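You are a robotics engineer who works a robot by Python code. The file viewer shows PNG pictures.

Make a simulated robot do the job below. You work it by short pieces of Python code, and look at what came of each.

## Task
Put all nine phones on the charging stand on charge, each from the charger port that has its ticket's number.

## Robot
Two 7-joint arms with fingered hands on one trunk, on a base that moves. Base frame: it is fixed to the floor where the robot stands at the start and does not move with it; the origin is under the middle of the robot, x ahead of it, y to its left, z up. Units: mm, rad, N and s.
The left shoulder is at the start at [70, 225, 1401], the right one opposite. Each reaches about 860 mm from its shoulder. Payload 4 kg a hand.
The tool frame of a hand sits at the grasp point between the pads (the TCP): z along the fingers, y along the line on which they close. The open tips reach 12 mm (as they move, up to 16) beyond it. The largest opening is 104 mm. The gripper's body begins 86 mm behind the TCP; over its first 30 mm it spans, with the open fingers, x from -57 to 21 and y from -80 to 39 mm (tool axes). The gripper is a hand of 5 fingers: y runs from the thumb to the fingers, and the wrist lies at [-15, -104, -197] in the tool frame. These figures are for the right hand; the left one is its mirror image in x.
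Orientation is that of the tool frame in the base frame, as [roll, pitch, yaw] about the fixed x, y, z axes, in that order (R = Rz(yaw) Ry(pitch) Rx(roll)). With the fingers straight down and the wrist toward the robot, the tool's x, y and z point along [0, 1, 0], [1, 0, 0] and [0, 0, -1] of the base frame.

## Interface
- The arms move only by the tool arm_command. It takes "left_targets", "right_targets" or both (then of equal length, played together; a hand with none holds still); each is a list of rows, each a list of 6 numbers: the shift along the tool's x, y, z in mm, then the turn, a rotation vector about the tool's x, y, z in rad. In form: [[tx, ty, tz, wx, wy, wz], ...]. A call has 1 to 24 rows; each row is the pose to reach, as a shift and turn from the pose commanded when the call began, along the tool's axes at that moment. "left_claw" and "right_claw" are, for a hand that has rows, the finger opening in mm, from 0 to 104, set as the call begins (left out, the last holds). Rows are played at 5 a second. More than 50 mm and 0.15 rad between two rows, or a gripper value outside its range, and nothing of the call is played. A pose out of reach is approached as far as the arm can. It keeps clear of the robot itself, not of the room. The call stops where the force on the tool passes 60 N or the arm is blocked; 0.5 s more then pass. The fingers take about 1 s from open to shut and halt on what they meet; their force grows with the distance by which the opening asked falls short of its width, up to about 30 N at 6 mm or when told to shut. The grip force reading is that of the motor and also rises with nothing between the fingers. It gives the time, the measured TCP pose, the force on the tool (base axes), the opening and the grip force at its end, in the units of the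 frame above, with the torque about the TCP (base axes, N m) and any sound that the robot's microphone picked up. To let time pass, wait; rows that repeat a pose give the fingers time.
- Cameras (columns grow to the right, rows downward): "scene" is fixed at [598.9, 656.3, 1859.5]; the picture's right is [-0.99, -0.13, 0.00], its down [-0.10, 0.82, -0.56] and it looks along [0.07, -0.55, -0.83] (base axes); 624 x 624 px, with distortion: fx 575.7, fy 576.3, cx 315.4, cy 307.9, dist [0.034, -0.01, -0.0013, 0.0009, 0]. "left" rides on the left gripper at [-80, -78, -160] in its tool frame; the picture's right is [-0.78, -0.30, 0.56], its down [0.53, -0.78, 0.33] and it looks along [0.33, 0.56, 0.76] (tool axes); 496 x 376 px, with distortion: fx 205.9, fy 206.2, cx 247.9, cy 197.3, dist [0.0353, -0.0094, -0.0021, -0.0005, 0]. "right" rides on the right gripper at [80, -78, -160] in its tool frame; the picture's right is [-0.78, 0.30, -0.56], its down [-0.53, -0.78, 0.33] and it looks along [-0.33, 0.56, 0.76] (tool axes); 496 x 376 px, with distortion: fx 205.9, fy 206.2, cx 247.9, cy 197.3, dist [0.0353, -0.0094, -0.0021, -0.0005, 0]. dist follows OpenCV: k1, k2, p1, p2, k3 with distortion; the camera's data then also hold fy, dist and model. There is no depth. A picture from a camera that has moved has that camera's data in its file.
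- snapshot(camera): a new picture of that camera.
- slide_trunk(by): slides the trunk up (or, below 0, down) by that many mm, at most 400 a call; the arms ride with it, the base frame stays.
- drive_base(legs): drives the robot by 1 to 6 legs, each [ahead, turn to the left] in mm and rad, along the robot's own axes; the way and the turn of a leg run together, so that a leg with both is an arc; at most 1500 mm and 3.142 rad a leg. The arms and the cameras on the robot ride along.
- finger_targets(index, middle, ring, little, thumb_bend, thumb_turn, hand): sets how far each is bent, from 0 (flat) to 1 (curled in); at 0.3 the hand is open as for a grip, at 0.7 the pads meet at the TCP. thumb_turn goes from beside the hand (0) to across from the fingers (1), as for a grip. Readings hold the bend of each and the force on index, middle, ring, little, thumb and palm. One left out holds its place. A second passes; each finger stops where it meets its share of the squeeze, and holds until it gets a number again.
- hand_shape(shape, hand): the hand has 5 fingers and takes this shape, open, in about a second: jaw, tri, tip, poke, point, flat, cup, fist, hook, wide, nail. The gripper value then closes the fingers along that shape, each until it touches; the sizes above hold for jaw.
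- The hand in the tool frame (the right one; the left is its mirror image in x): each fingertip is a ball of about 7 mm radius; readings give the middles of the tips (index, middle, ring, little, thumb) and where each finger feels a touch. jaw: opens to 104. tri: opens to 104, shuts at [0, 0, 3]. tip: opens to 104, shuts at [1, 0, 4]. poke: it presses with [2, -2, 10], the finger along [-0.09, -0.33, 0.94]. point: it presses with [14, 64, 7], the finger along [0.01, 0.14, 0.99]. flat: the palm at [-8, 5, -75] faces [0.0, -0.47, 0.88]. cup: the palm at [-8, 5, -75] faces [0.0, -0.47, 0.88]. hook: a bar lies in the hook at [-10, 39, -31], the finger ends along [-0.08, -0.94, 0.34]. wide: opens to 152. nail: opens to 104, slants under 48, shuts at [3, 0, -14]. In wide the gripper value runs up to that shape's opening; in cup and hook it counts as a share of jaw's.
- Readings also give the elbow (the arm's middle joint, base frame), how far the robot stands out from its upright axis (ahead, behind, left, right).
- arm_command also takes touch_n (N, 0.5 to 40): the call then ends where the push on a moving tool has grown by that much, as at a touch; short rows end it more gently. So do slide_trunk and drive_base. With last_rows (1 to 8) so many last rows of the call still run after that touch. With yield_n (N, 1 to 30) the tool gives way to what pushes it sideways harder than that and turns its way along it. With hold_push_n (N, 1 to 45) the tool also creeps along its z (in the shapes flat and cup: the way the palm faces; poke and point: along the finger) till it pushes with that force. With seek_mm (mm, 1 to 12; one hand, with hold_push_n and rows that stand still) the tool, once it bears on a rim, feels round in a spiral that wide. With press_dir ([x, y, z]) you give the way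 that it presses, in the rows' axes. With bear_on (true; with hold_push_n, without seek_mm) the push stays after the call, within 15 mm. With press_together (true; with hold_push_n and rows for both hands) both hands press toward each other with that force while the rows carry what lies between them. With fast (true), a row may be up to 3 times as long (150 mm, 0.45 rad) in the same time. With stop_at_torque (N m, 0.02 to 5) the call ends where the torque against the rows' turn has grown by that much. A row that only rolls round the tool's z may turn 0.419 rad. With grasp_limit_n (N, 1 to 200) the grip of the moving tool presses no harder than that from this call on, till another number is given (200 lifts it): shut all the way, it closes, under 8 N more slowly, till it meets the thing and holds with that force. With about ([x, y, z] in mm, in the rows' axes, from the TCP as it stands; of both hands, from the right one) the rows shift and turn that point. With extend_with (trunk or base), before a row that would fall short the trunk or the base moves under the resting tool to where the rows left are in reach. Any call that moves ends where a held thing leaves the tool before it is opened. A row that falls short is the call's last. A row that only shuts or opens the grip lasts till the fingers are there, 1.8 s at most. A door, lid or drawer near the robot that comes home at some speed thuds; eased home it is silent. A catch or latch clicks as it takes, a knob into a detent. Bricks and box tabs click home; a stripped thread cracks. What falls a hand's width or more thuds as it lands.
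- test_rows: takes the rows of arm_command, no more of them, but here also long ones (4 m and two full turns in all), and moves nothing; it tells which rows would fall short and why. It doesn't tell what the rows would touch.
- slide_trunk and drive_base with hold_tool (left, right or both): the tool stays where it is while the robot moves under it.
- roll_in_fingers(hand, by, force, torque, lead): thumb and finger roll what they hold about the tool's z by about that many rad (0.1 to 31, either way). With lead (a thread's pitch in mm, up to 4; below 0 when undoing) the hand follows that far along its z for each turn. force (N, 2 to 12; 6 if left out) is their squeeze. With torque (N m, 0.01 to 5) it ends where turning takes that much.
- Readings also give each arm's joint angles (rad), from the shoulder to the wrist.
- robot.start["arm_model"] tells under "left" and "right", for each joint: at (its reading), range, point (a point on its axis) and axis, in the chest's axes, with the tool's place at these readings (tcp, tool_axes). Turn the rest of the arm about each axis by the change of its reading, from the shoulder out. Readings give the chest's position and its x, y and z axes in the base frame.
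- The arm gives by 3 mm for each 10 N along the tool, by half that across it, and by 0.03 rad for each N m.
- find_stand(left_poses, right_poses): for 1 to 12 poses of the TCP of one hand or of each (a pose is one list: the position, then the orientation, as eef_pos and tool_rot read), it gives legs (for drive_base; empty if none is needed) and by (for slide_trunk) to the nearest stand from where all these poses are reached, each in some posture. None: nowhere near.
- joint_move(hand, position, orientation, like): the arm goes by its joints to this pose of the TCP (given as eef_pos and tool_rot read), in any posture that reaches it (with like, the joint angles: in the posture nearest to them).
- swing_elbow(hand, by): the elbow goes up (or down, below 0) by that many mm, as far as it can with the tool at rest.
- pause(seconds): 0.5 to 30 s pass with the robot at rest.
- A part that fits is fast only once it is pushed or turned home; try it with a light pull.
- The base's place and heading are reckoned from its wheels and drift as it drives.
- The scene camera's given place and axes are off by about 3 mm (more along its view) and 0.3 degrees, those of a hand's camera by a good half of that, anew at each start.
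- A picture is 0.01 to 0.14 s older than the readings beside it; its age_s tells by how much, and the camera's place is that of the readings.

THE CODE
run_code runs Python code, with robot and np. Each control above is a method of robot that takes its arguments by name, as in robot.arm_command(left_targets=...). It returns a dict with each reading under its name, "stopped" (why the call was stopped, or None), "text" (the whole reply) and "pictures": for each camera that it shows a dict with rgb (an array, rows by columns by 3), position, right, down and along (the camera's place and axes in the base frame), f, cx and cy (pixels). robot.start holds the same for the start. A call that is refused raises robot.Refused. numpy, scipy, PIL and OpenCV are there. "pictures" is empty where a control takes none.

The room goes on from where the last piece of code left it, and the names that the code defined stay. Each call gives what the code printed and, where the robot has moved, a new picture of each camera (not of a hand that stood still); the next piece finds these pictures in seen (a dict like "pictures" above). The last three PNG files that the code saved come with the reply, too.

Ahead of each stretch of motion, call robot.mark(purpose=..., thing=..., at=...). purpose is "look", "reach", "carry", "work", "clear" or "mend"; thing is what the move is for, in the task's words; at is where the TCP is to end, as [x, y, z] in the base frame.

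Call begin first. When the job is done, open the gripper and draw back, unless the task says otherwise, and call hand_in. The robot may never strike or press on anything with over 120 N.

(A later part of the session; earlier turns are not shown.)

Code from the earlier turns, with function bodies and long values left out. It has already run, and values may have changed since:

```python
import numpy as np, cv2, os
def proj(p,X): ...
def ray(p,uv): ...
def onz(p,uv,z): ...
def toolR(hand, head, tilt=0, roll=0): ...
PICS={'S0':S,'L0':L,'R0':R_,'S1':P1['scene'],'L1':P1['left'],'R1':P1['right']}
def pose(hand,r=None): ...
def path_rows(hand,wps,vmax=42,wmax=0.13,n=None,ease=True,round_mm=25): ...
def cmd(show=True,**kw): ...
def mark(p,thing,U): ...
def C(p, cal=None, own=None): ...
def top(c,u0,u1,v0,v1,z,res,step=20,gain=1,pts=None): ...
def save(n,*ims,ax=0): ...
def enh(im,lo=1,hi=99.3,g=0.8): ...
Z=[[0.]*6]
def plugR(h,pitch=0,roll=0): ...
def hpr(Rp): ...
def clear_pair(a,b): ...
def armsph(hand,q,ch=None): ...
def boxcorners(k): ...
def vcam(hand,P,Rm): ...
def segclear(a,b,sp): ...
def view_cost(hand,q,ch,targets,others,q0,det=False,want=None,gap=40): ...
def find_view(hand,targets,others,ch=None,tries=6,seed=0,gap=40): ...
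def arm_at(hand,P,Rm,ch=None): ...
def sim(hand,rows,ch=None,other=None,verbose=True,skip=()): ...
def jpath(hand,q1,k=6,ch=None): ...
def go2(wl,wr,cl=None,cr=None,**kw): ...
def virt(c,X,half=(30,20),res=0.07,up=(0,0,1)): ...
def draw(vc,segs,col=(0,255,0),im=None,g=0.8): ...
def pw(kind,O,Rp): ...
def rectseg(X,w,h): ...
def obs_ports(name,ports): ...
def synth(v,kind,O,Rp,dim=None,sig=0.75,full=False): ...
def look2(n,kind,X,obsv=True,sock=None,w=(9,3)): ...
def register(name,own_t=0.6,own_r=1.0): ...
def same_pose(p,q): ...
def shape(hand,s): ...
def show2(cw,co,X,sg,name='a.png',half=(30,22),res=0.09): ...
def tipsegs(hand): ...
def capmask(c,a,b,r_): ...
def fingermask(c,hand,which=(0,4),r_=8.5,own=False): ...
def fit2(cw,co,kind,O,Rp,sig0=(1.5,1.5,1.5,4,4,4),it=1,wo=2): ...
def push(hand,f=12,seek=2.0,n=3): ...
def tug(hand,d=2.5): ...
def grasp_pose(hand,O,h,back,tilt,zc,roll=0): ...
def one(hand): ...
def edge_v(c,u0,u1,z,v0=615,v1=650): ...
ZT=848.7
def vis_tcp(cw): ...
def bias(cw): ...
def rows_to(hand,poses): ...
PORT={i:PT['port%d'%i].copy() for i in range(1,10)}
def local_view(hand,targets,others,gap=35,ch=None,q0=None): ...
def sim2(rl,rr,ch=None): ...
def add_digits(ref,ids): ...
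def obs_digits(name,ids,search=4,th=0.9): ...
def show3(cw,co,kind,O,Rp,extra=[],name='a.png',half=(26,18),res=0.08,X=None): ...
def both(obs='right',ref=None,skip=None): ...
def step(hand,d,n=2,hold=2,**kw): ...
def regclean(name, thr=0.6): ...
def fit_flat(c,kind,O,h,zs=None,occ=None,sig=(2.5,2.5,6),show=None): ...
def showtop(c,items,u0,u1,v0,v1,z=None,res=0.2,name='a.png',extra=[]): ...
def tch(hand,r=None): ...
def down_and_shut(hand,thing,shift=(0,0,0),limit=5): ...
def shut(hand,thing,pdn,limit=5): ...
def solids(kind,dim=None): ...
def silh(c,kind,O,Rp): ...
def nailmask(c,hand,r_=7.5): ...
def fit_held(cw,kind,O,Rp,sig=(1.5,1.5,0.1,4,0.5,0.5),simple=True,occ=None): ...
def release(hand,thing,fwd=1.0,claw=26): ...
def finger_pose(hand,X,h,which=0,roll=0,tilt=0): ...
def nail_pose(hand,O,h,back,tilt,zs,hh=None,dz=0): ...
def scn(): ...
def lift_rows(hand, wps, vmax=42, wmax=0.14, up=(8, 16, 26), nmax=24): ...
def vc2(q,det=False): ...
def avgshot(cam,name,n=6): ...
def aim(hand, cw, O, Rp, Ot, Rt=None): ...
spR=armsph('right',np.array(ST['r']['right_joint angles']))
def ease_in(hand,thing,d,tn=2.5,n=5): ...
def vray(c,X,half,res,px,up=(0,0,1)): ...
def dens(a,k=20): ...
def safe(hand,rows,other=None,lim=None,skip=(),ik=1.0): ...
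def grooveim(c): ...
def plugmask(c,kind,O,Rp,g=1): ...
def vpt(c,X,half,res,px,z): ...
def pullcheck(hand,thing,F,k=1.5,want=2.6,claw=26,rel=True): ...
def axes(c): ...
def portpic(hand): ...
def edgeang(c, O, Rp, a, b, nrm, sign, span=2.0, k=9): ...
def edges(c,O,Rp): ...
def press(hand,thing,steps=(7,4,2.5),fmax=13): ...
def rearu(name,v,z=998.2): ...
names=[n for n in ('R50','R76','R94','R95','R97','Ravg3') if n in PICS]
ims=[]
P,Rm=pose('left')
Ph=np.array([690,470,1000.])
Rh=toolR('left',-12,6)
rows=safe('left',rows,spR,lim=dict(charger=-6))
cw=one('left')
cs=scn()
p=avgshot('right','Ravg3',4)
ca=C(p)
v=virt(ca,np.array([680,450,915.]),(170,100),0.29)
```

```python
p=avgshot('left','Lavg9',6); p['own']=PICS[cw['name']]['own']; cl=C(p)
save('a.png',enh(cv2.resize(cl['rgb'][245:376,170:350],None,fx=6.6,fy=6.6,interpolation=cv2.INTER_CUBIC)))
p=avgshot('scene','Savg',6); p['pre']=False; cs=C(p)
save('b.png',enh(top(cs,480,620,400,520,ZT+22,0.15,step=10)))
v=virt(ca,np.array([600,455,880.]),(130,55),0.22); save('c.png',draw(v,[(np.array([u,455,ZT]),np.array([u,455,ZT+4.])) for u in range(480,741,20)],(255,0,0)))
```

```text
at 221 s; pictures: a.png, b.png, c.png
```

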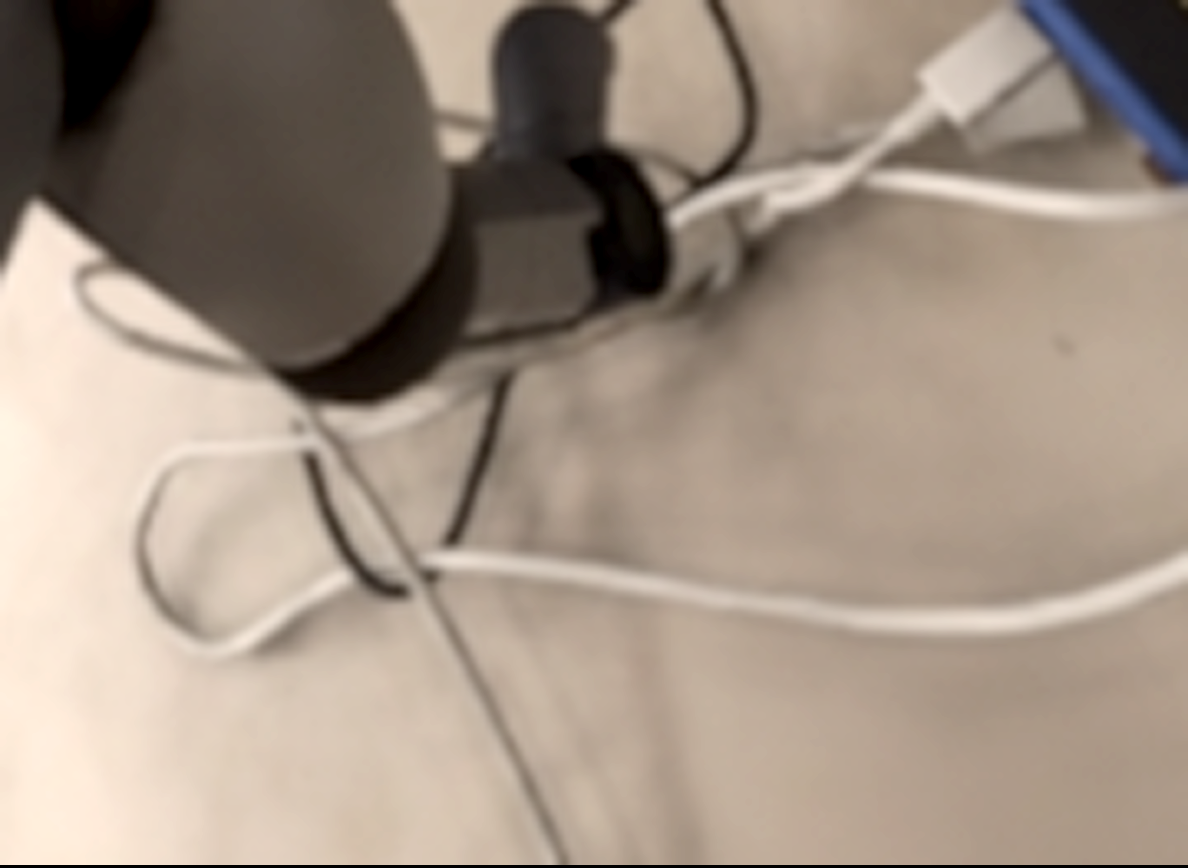

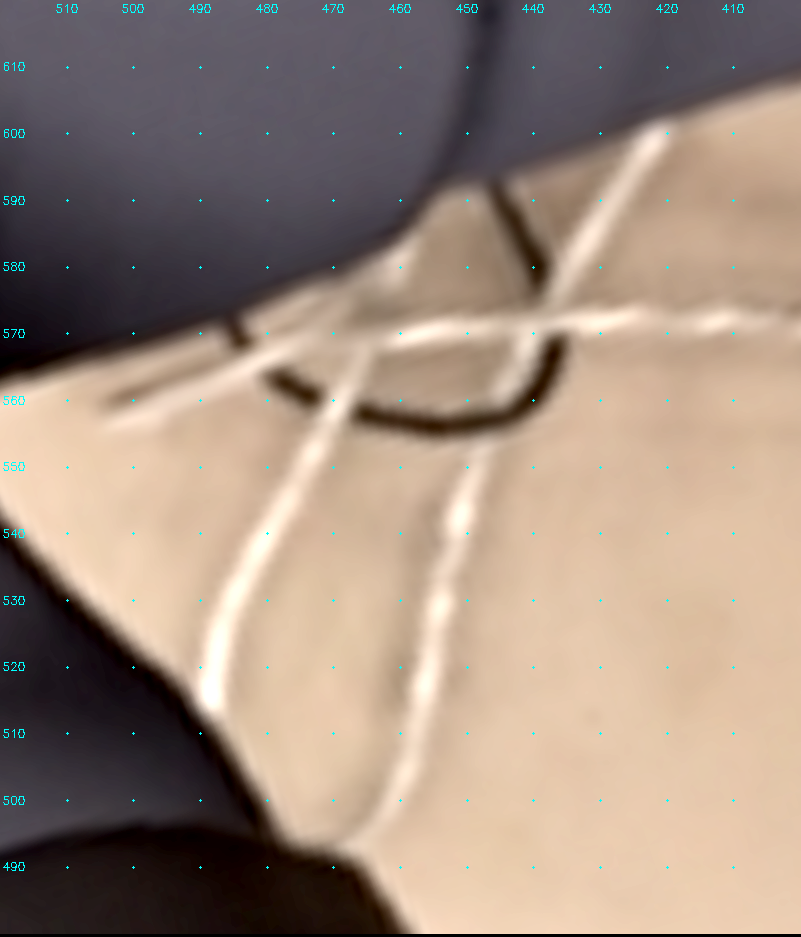

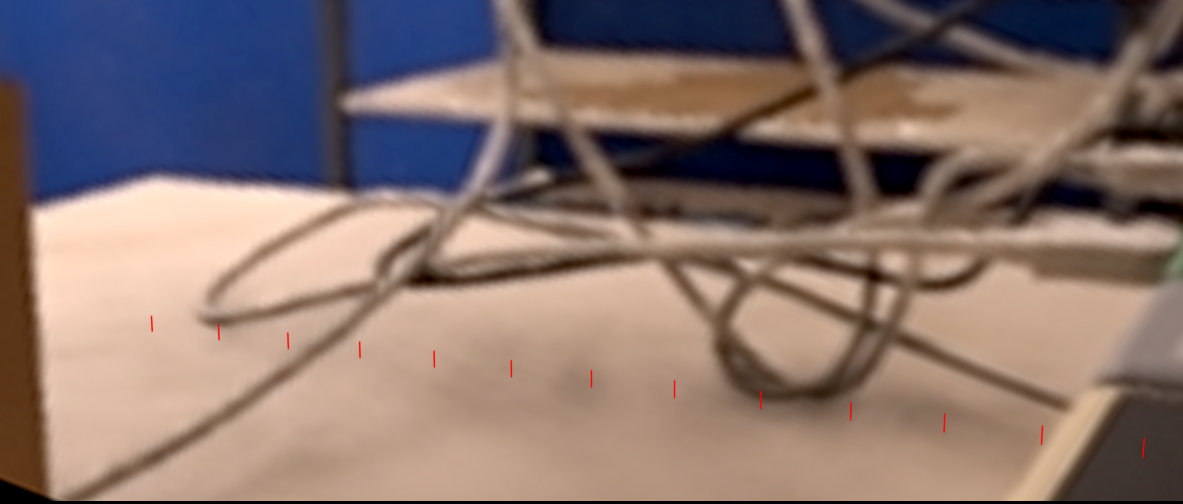

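```python
def polytri(raysA,raysB):
    out=[]
    for o,e in raysA:
        best=None
        for o2,e2 in raysB:
            t=np.linalg.lstsq(np.c_[e,-e2],o2-o,rcond=None)[0]; A=o+e*t[0]; B=o2+e2*t[1]; d=np.linalg.norm(A-B)
            if best is None or d<best[0]: best=(d,(A+B)/2)
        out.append(best)
    return out
def nrm(v): return v/np.linalg.norm(v)
sp=[(565,465),(558,469),(550,473.5),(540,480),(530,485.5),(520,488),(513,488.5)]
rs=[(cs['position'],nrm(np.r_[q,ZT+22]-cs['position'])) for q in sp]
rp=dens([(215,290),(260,252),(310,222),(360,199),(400,192),(450,196),(500,208),(560,225),(620,238)])
rr=[vray(ca,np.array([600,455,880.]),(130,55),0.22,q) for q in rp]
lp=dens([(140,540),(150,490),(185,455),(240,447),(310,440),(380,422),(440,395)])/6.6+[170,245]-0.42
rl=[(cl['position'],ray(cl,q)) for q in lp]
for (d,X_),(d2,Y_) in zip(polytri(rs,rr),polytri(rs,rl)): print(round(d,1),(X_-[0,0,ZT]).round(1),'|',round(d2,1),(Y_-[0,0,ZT]).round(1))
```

```text
0.2 [563.6 469.4  36.7] | 0.1 [562.5 472.3  46.7]
0.3 [556.8 473.4  36.5] | 0.0 [555.9 475.5  44.2]
0.2 [548.7 477.5  35.9] | 0.1 [548.3 479.3  41.7]
0.2 [539.  483.5  34.6] | 0.0 [538.9 484.   36. ]
0.2 [529.4 488.6  32.9] | 0.1 [529.3 488.4  32.5]
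0.1 [519.6 490.4  30.5] | 0.0 [519.5 490.6  31.5]
0.3 [512.6 489.8  27. ] | 0.2 [512.6 490.6  30. ]
at 221 s; pictures: none, as the robot has not moved
```

```python
Xc=np.array([539.5,483.3,ZT+35.2]); Rg=toolR('left',-20,8); Pg=Xc-Rg@np.array([-2.8,-1.2,-13.0])+[0,-0.7,0.8]; P,Rm=pose('left'); print(Pg)
wps=[(np.array([600,478,985.]),toolR('left',-25,4)),(Pg+[-14,3,70],toolR('left',-26,4)),(Pg+[-8,2,24],Rg),(Pg,Rg)]
rows=safe('left',path_rows('left',wps),spR)
mark('mend',"pinch phone 2's cable to draw its USB-A end out",Pg); cmd(left_targets=rows+[rows[-1]],left_claw=24.)
cw=one('left'); showtop(cw,[],490,600,430,540,z=ZT+35,res=0.2,name='b.png',extra=tipsegs('left'))
p=avgshot('right','Ravg3',4); p['own']=PICS['R50']['own']; ca=C(p)
v=virt(ca,np.array([560,480,885.]),(100,45),0.17); save('c.png',draw(v,tipsegs('left'),(255,0,0)))
```

```text
[539.01 484.06 871.44]
left 8 rows; q [ 0.78  0.4  -1.94  1.85  0.33 -1.85  2.9 ] {'table': (27.9, 7), 'ikerr': (-0.1, 4)}
t 223.4 stopped None
  left P [538.7 483.4 871. ] h/t/r [-20.1   7.8  -0.1] F [ 0.6 -0.1  0.4] w 24.4 g 0.1 tips [-2.8, 19.0, -13.5] [-3.4, -20.1, -14.4] ff [0.1, 0.1, 0.0, 0.0, 0.0, 0.0] elb [ 466.  693. 1173.] q [ 0.77  0.4  -1.92  1.86  0.32 -1.86  2.89]
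  >> left joints allow a turn about the tool's z of: [6.283, -0.524]
at 224 s; pictures: scene, left, b.png, c.png
```

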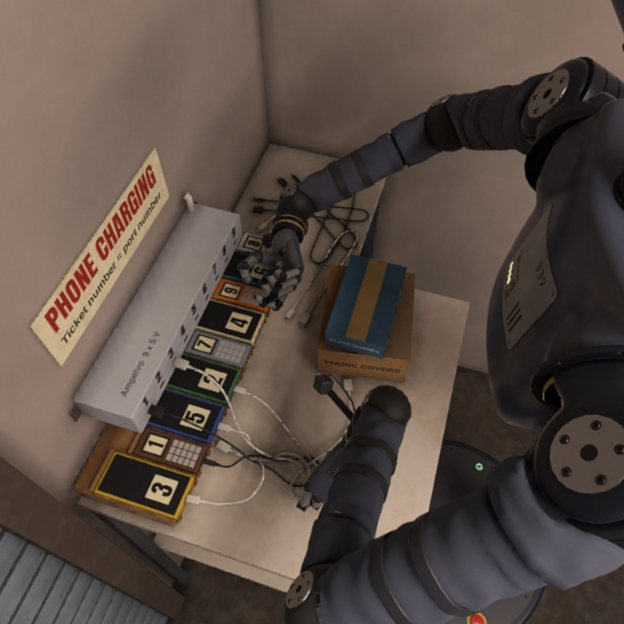

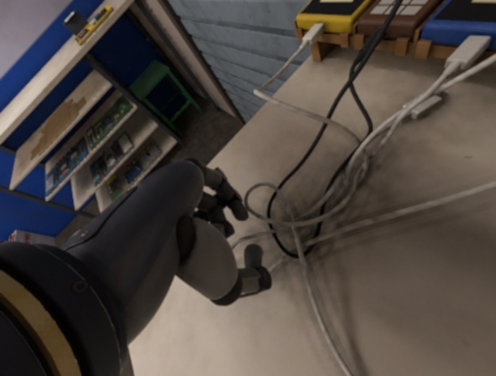

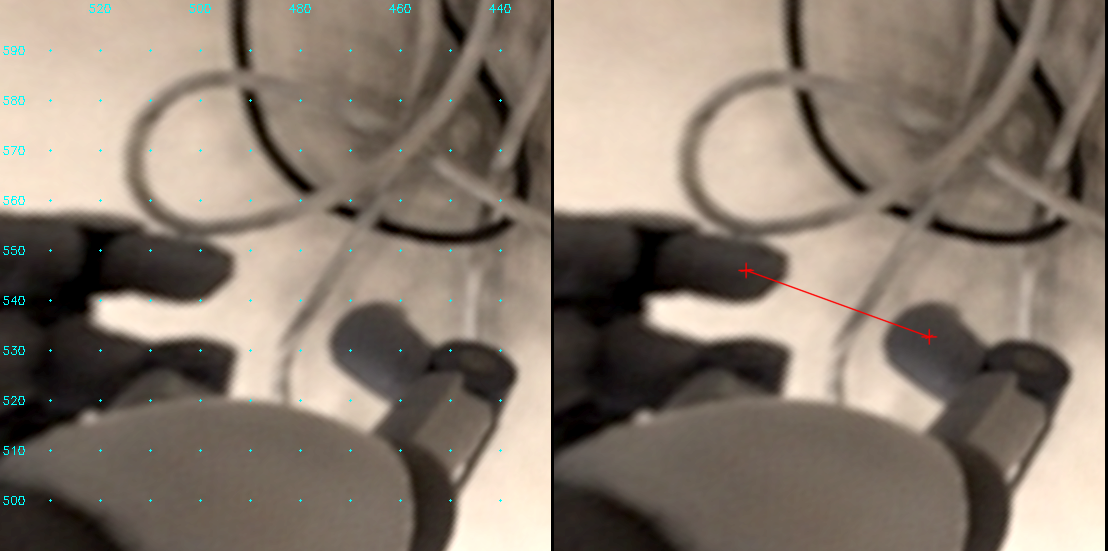

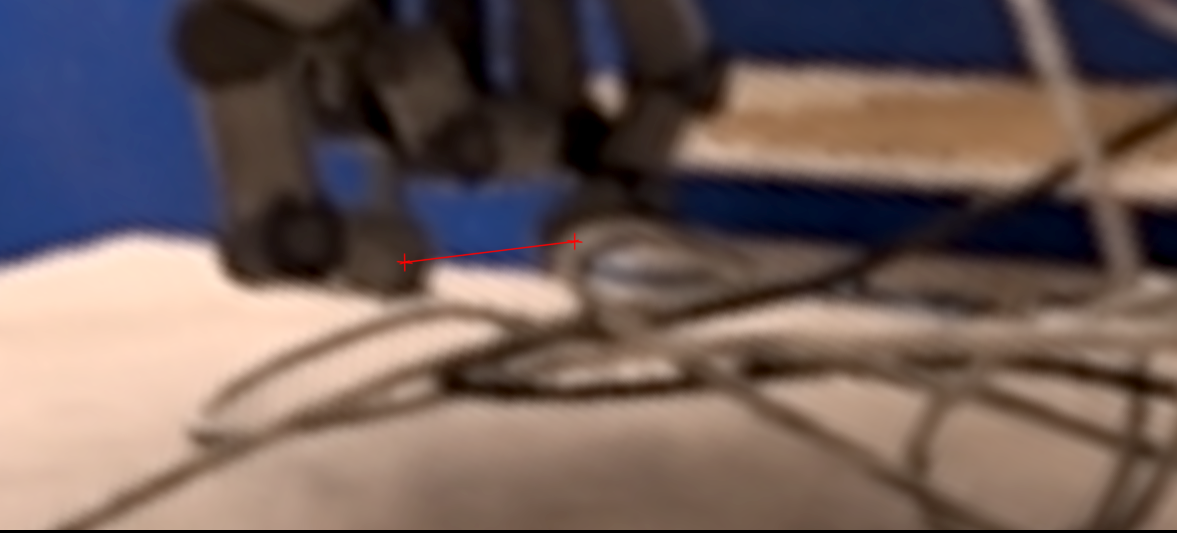

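```python
P,Rm=pose('left')
r=cmd(left_targets=path_rows('left',[(P+[-1,0.5,-8.5],Rm)],n=2),show=False)
r=cmd(left_targets=Z*3,left_claw=0.,grasp_limit_n=18); print(tch('left'))
p=avgshot('right','Ravg3',3); p['own']=PICS['R50']['own']; ca=C(p)
v=virt(ca,np.array([560,480,885.]),(100,45),0.17); save('c.png',draw(v,tipsegs('left'),(255,0,0)))
cw=one('left'); showtop(cw,[],490,600,430,540,z=ZT+27,res=0.2,name='b.png',extra=tipsegs('left'))
```

```text
t 226.4 stopped None
  left P [537.1 483.4 863. ] h/t/r [-20.2   7.8  -0.3] F [-0.2  0.9 -0.4] w 0.0 g 17.7 tips [-4.0, 3.1, -12.8] [-2.5, -8.8, -15.2] ff [0.0, 0.0, 0.1, 0.0, 0.0, 0.0] elb [ 458.  690. 1167.] q [ 0.74  0.4  -1.91  1.83  0.3  -1.84  2.88]
  >> left joints allow a turn about the tool's z of: [6.283, -0.524]
None
at 226 s; pictures: scene, left, c.png, b.png
```

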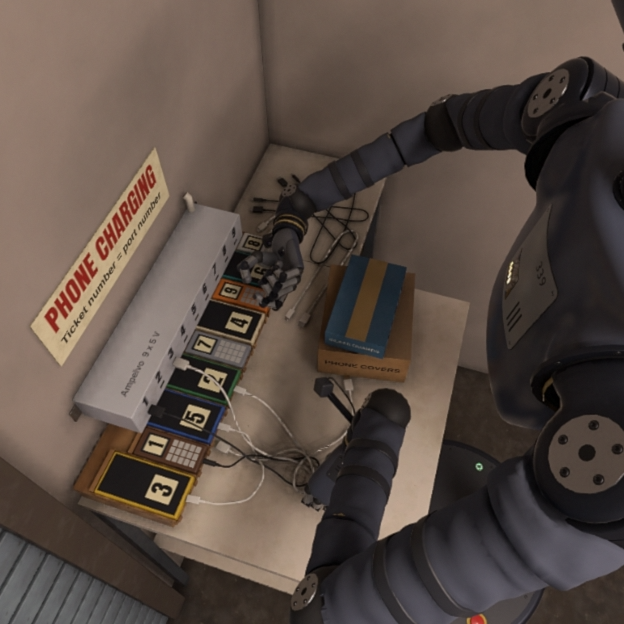

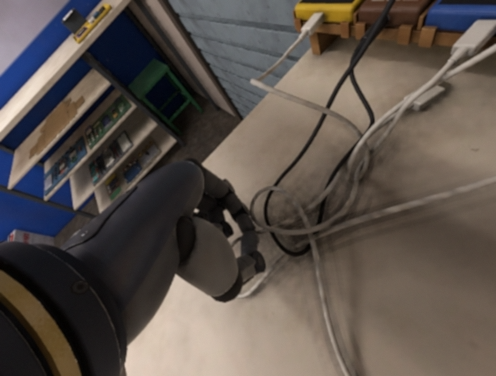

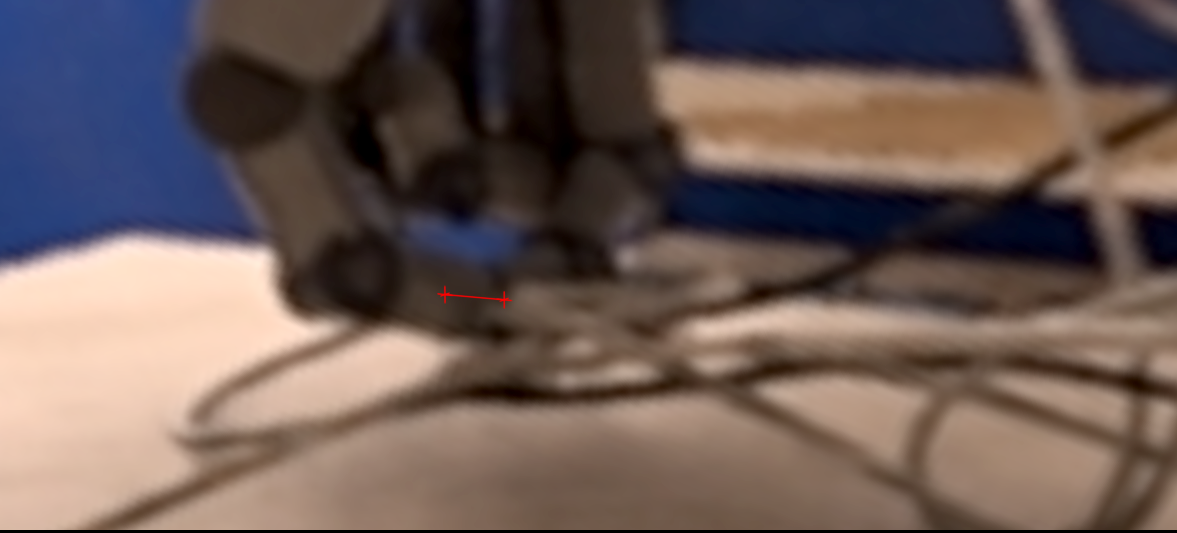

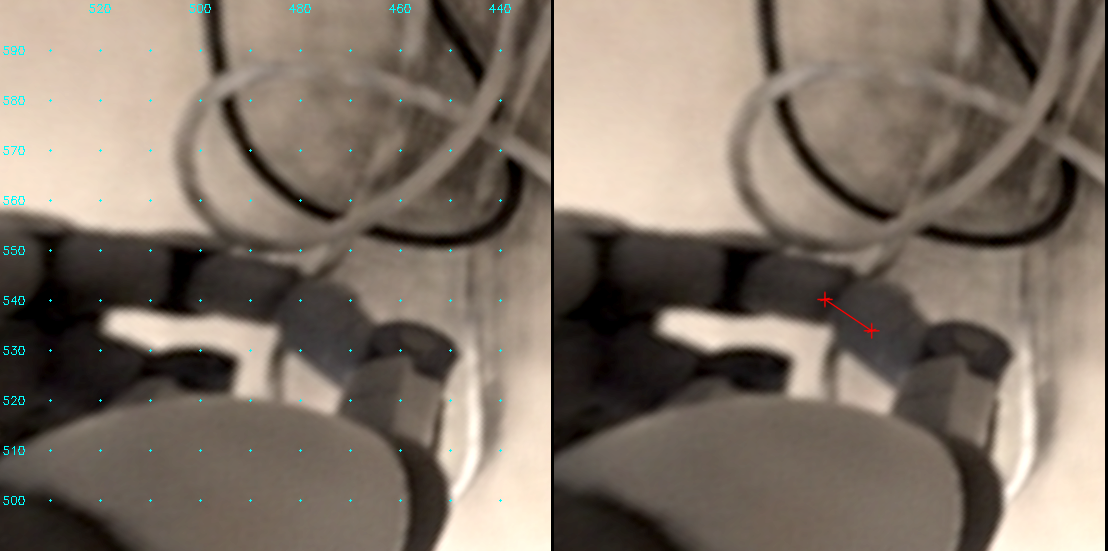

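```python
P,Rm=pose('left'); Rg=toolR('left',-32,4); Pt=P+[-74,14,2]
rows=safe('left',path_rows('left',[(Pt,Rg)],n=6),spR)
mark('mend',"draw phone 2's USB-A end out from under the cables",Pt)
r=cmd(left_targets=rows,touch_n=2.5)
cw=one('left'); cs=scn()
save('c.png',enh(top(cs,440,800,250,640,ZT+5,0.4)))
p=avgshot('right','Ravg3',3); p['own']=PICS['R50']['own']; ca=C(p)
v=virt(ca,np.array([590,465,890.]),(150,65),0.25); save('b.png',draw(v,[]))
```

```text
left 6 rows; q [ 0.72  0.47 -2.09  1.99  0.18 -1.88  2.84] {'table': (19.6, 0), 'ikerr': (-0.3, 4)}
t 230.0 stopped None
  left P [464.8 497.  865. ] h/t/r [-32.    4.   -0.2] F [1.2 0.7 0.5] w 0.0 g 18.0 tips [-5.0, 0.6, -13.5] [-4.5, -7.3, -15.1] ff [0.1, 0.0, 0.0, 0.0, 0.0, 0.0] elb [ 418.  719. 1154.] q [ 0.62  0.51 -1.97  2.    0.09 -1.89  2.73]
  >> left joints allow a turn about the tool's z of: [6.283, -0.524]
at 231 s; pictures: scene, left, c.png, b.png
```

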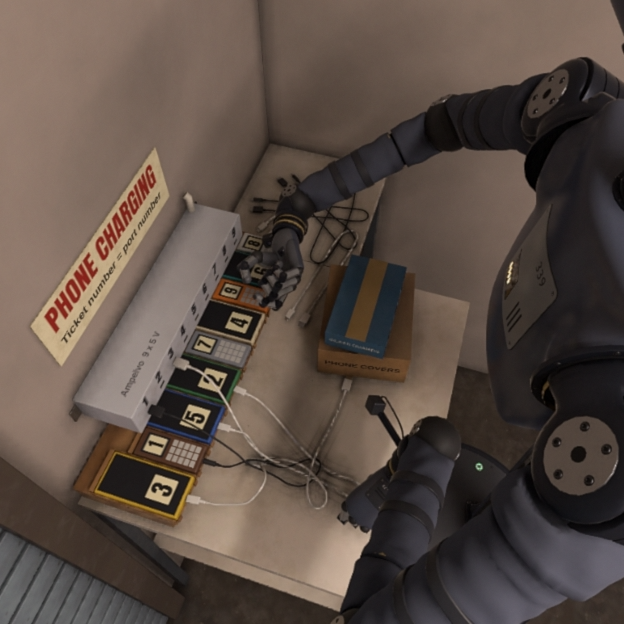

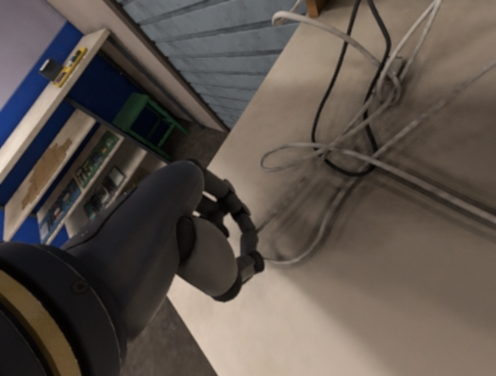

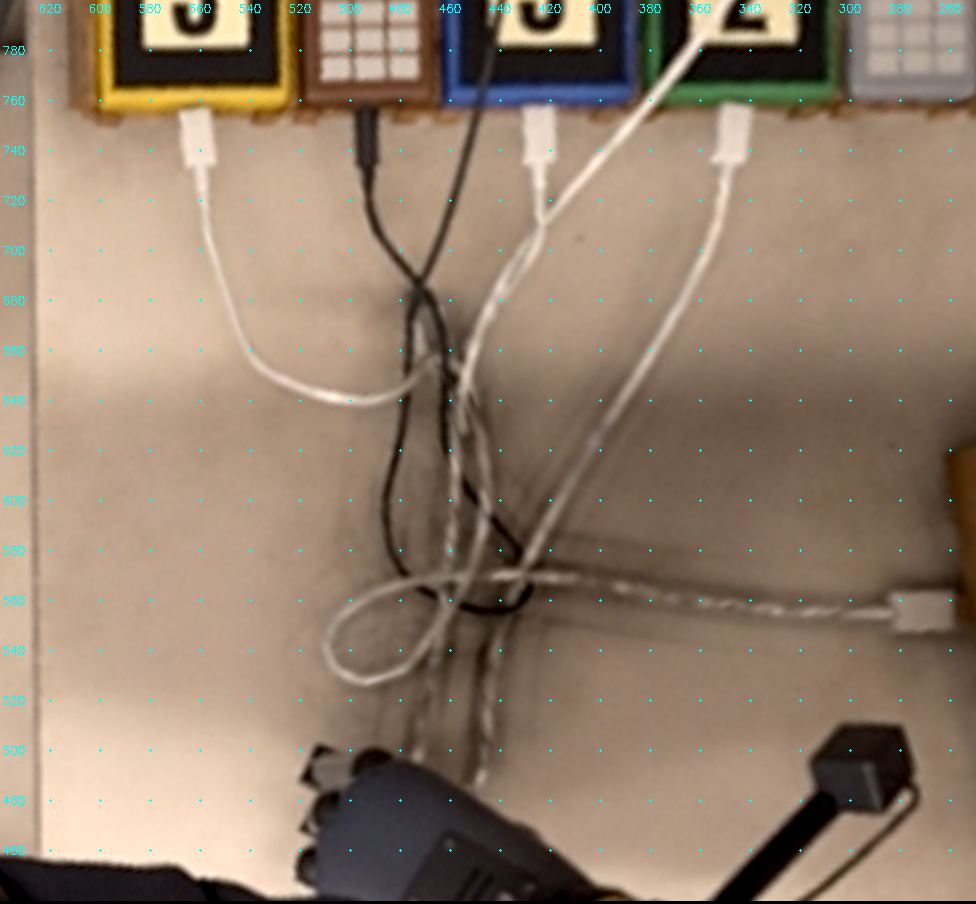

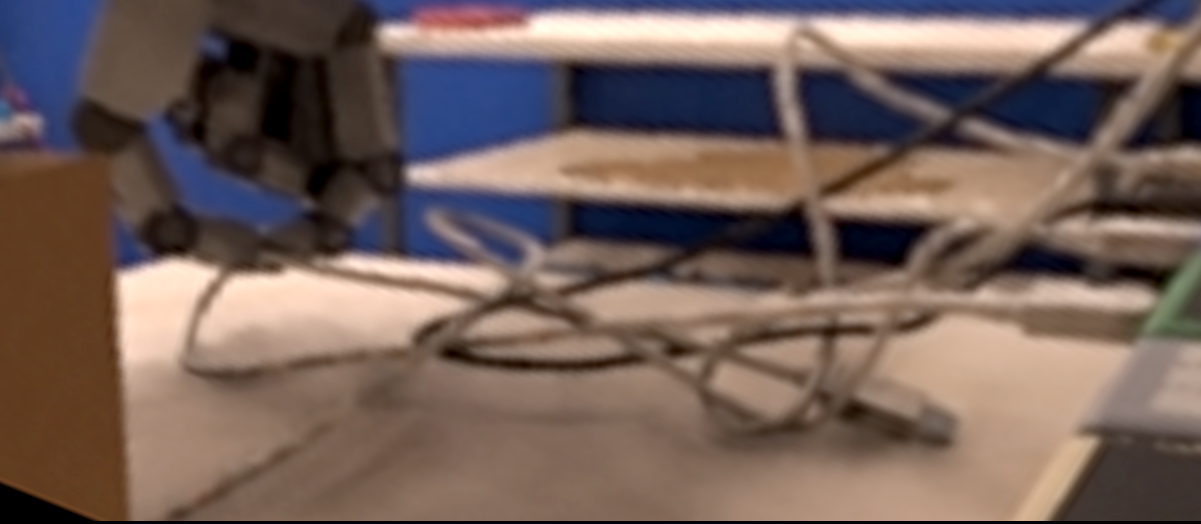

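```python
p=avgshot('left','Lavg9',6); cl=C(p)
save('a.png',enh(cv2.resize(cl['rgb'][0:200,250:460],None,fx=5,fy=5,interpolation=cv2.INTER_CUBIC)))
p=avgshot('scene','Savg',6); p['pre']=False; cs=C(p)
save('b.png',enh(top(cs,580,720,410,520,ZT+10,0.14,step=10)))
p=avgshot('right','Ravg3',8); p['own']=PICS['R50']['own']; ca=C(p)
v=virt(ca,np.array([650,455,875.]),(70,40),0.12); save('c.png',draw(v,[]))
print(robot.pause.__doc__ if False else '')
```

```text
at 231 s; pictures: a.png, b.png, c.png
```

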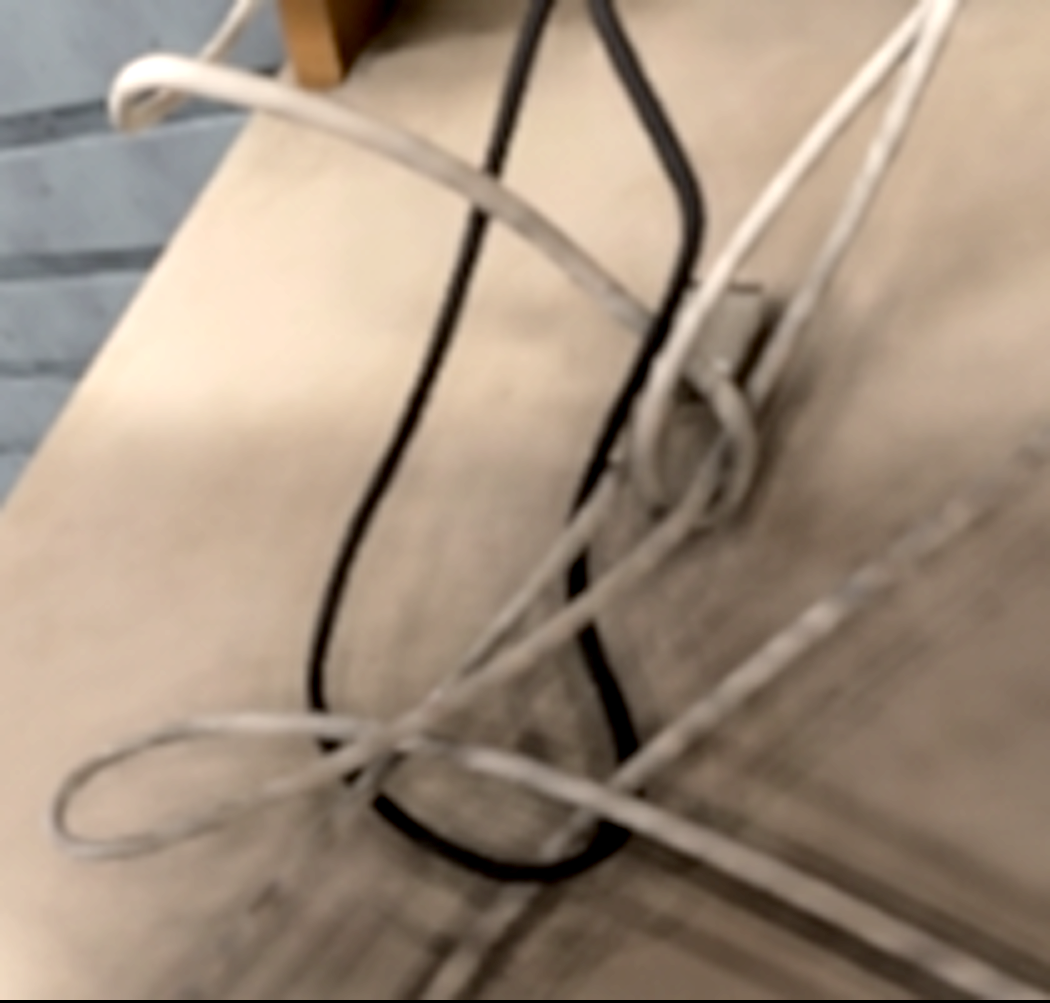

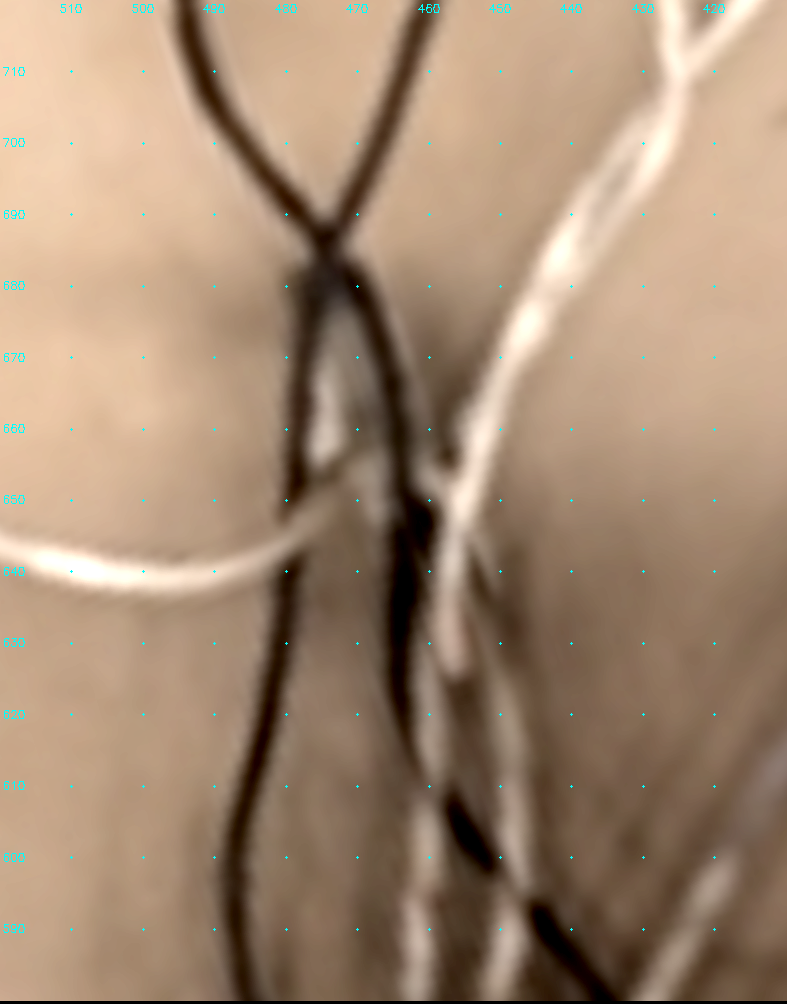

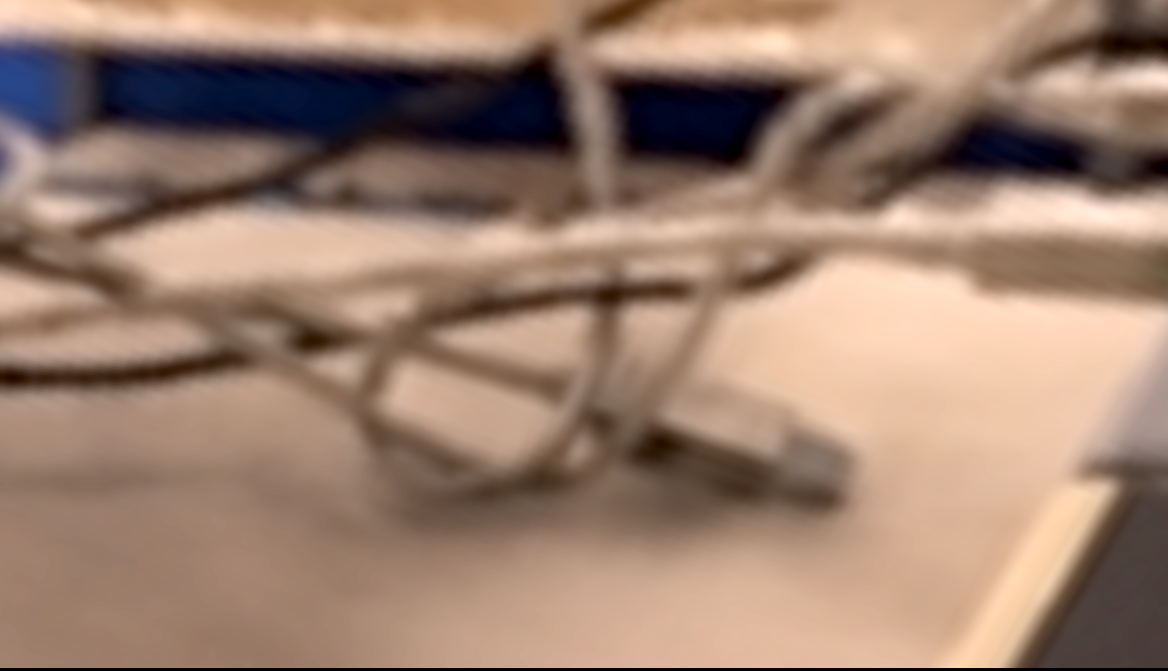

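```python
P,Rm=pose('left'); Rg=toolR('left',-24,6); Pt=P+[44,-14,-3]
rows=safe('left',path_rows('left',[(P+[0.3,0,0],Rm)],n=1)+path_rows('left',[(Pt,Rg)],n=4),spR)
mark('mend',"pinch phone 2's cable again",Pt); r=cmd(left_targets=rows,left_claw=14.)
def sideview(X,half=(100,45),res=0.17,name='c.png',extra=None):
    p=avgshot('right','Ravg3',3); p['own']=PICS['R50']['own']; ca=C(p)
    v=virt(ca,np.array(X,float),half,res); save(name,draw(v,tipsegs('left') if extra is None else extra,(255,0,0))); return ca
ca=sideview([530,480,880])
cw=one('left'); showtop(cw,[],460,570,430,540,z=ZT+25,res=0.2,name='b.png',extra=tipsegs('left'))
```

```text
left 5 rows; q [ 0.63  0.44 -1.85  1.88  0.17 -1.89  2.76] {'table': (18.5, 4), 'ikerr': (-0.2, 1)}
t 233.5 stopped None
  left P [508.  485.2 861.5] h/t/r [-23.8   5.9   0. ] F [-0.4  0.2 -0.1] w 15.3 g 0.1 tips [-3.3, 14.7, -14.7] [-1.4, -14.6, -14.4] ff [0.0, 0.0, 0.0, 0.1, 0.0, 0.0] elb [ 427.  700. 1147.] q [ 0.63  0.44 -1.85  1.89  0.17 -1.89  2.76]
  >> left joints allow a turn about the tool's z of: [6.283, -0.524]
at 233 s; pictures: scene, left, c.png, b.png
```

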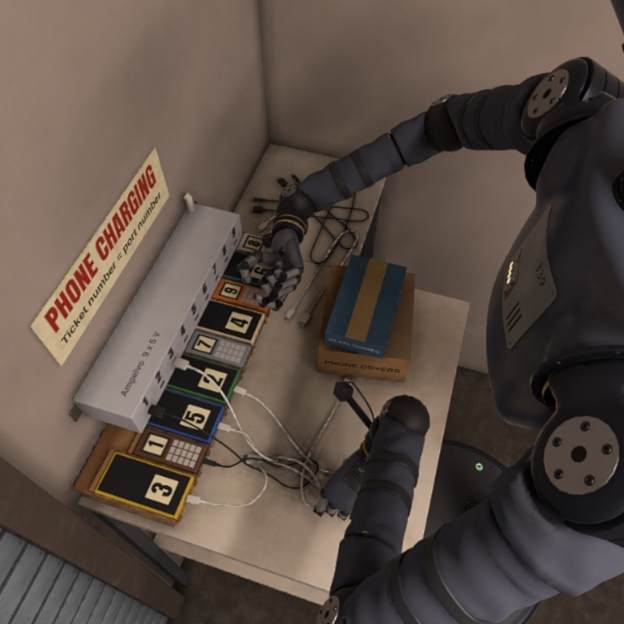

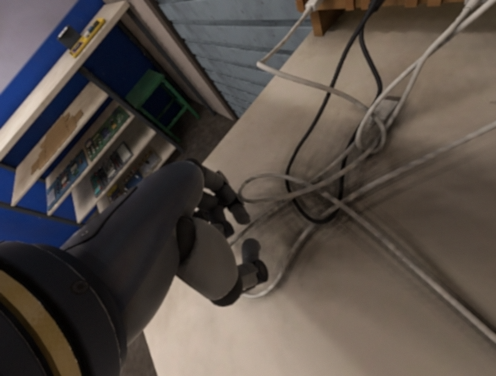

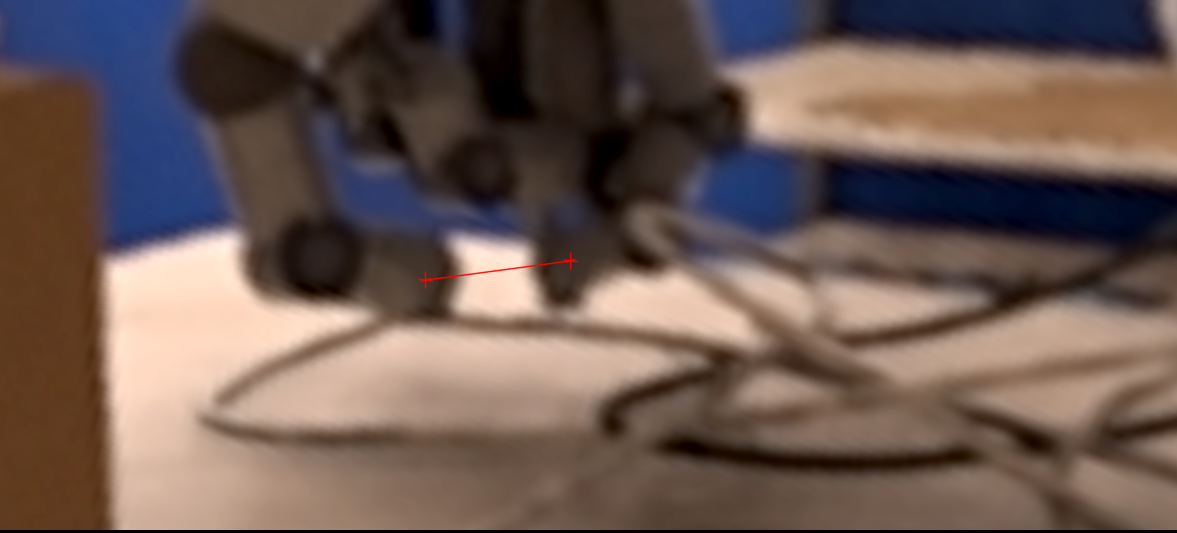

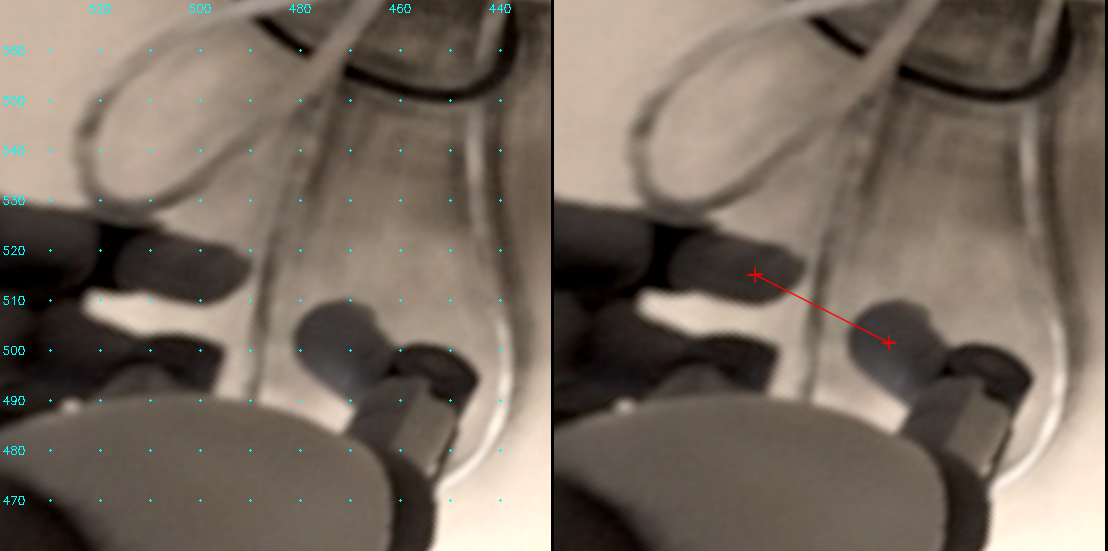

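```python
P,Rm=pose('left')
r=cmd(left_targets=path_rows('left',[(P+[0,7,-1],Rm),(P+[0,8,-9],Rm)],n=3),left_claw=19.,show=False)
r=cmd(left_targets=Z*3,left_claw=0.,grasp_limit_n=18)
ca=sideview([530,480,880])
P,Rm=pose('left'); Rg=toolR('left',-32,0); Pt=P+[-108,16,14]
rows=safe('left',path_rows('left',[(P+[-15,2,10],Rm),(Pt,Rg)],n=8),spR); print(robot.test_rows(left_targets=rows)['text'])
cw=one('left'); showtop(cw,[],460,570,430,540,z=ZT+17,res=0.2,name='b.png',extra=tipsegs('left'))
```

```text
t 236.3 stopped None
  left P [506.2 491.8 853.3] h/t/r [-23.9   5.9  -0. ] F [ 0.7 -0.1  0.8] w 0.0 g 18.2 tips [-5.4, 1.9, -13.5] [-2.8, -7.2, -14.8] ff [0.0, 0.0, 0.0, 0.1, 0.0, 0.0] elb [ 424.  705. 1148.] q [ 0.62  0.46 -1.85  1.87  0.16 -1.86  2.76]
  >> left joints allow a turn about the tool's z of: [6.283, -0.524]
left 8 rows; q [ 0.53  0.53 -2.03  2.06  0.05 -1.98  2.78] {'table': (14.4, 0), 'ikerr': (-0.2, 6)}
every row is in reach
left fingertips at the last pose, as now bent (base frame): [[492.0, 422.0, 881.0], [478.0, 427.0, 922.0], [464.0, 436.0, 929.0], [456.0, 443.0, 935.0], [485.0, 417.0, 882.0]]
at 237 s; pictures: scene, left, c.png, b.png
```

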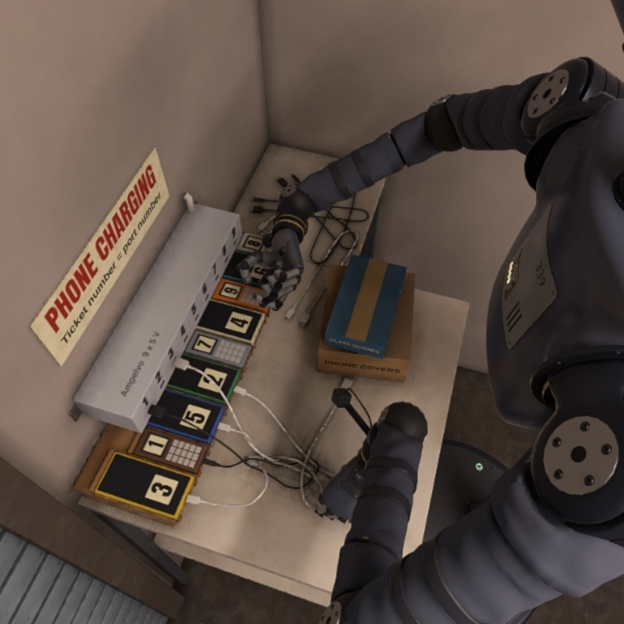

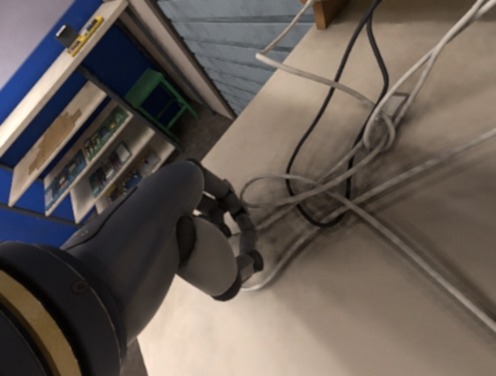

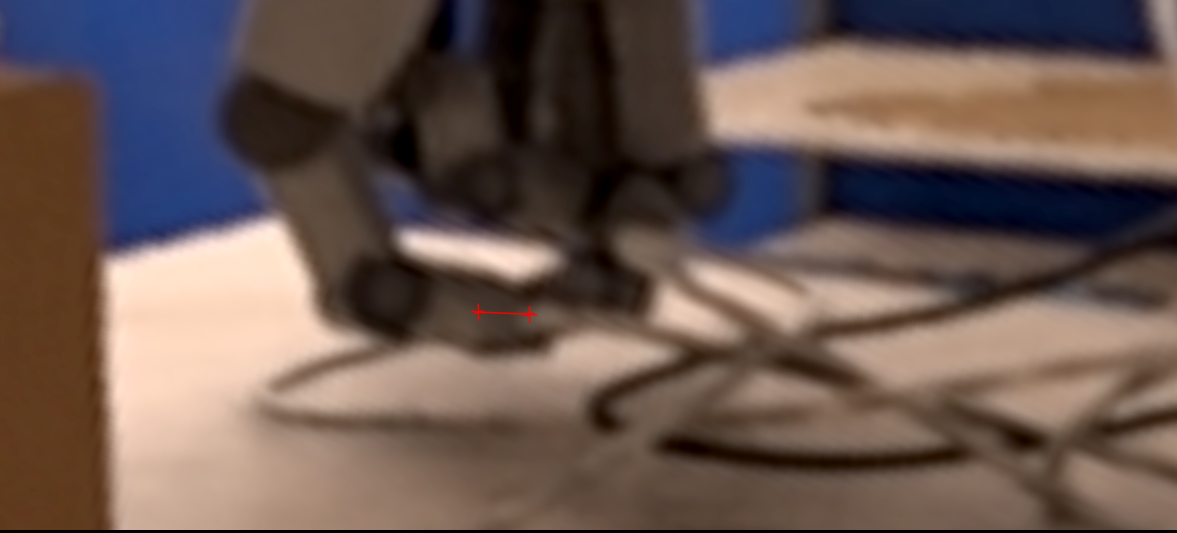

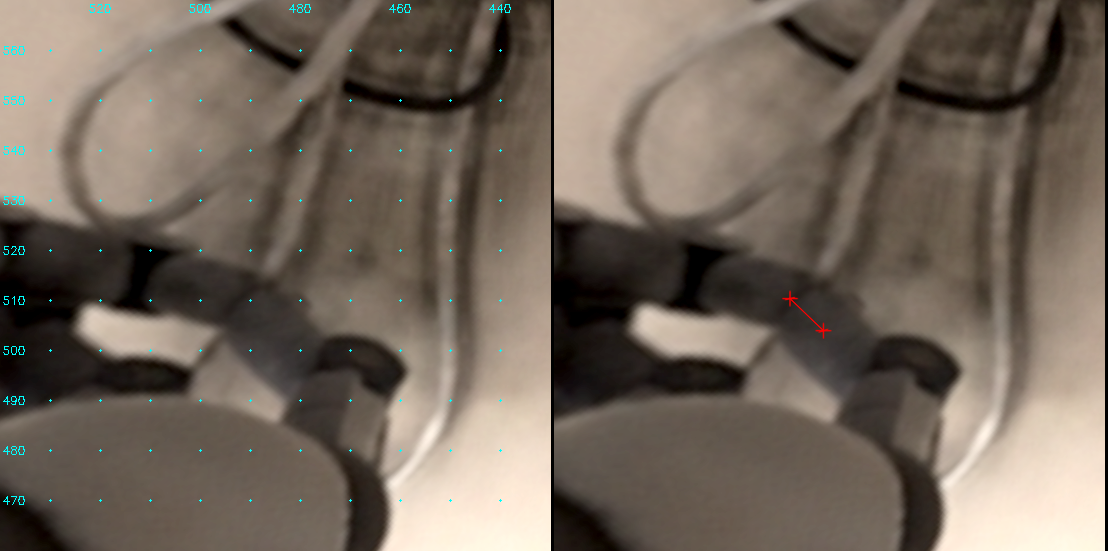

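```python
Pt=P+[-80,4,14]
rows=safe('left',path_rows('left',[(P+[-15,1,10],Rm),(Pt,Rg)],n=7),spR)
mark('mend',"draw phone 2's USB-A end out from under the cables",Pt)
r=cmd(left_targets=rows,touch_n=2.5)
cw=one('left'); cs=scn()
save('c.png',enh(top(cs,400,800,250,640,ZT+5,0.4)))
ca=sideview([570,465,890],(150,65),0.25,'b.png',[])
```

```text
left 7 rows; q [ 0.57  0.49 -1.98  2.02  0.1  -1.97  2.74] {'table': (13.8, 0), 'ikerr': (-0.2, 4)}
t 240.4 stopped None
  left P [426.1 495.6 867.1] h/t/r [-31.8  -0.1   0.2] F [-0.7 -0.3  0. ] w 0.0 g 17.6 tips [-5.4, 1.9, -13.5] [-2.8, -7.2, -14.8] ff [0.0, 0.0, 0.0, 0.0, 0.0, 0.0] elb [ 402.  712. 1142.] q [ 0.55  0.5  -1.96  2.02  0.09 -1.98  2.72]
  >> left joints allow a turn about the tool's z of: [2.618, -0.175]
at 240 s; pictures: scene, left, c.png, b.png
```

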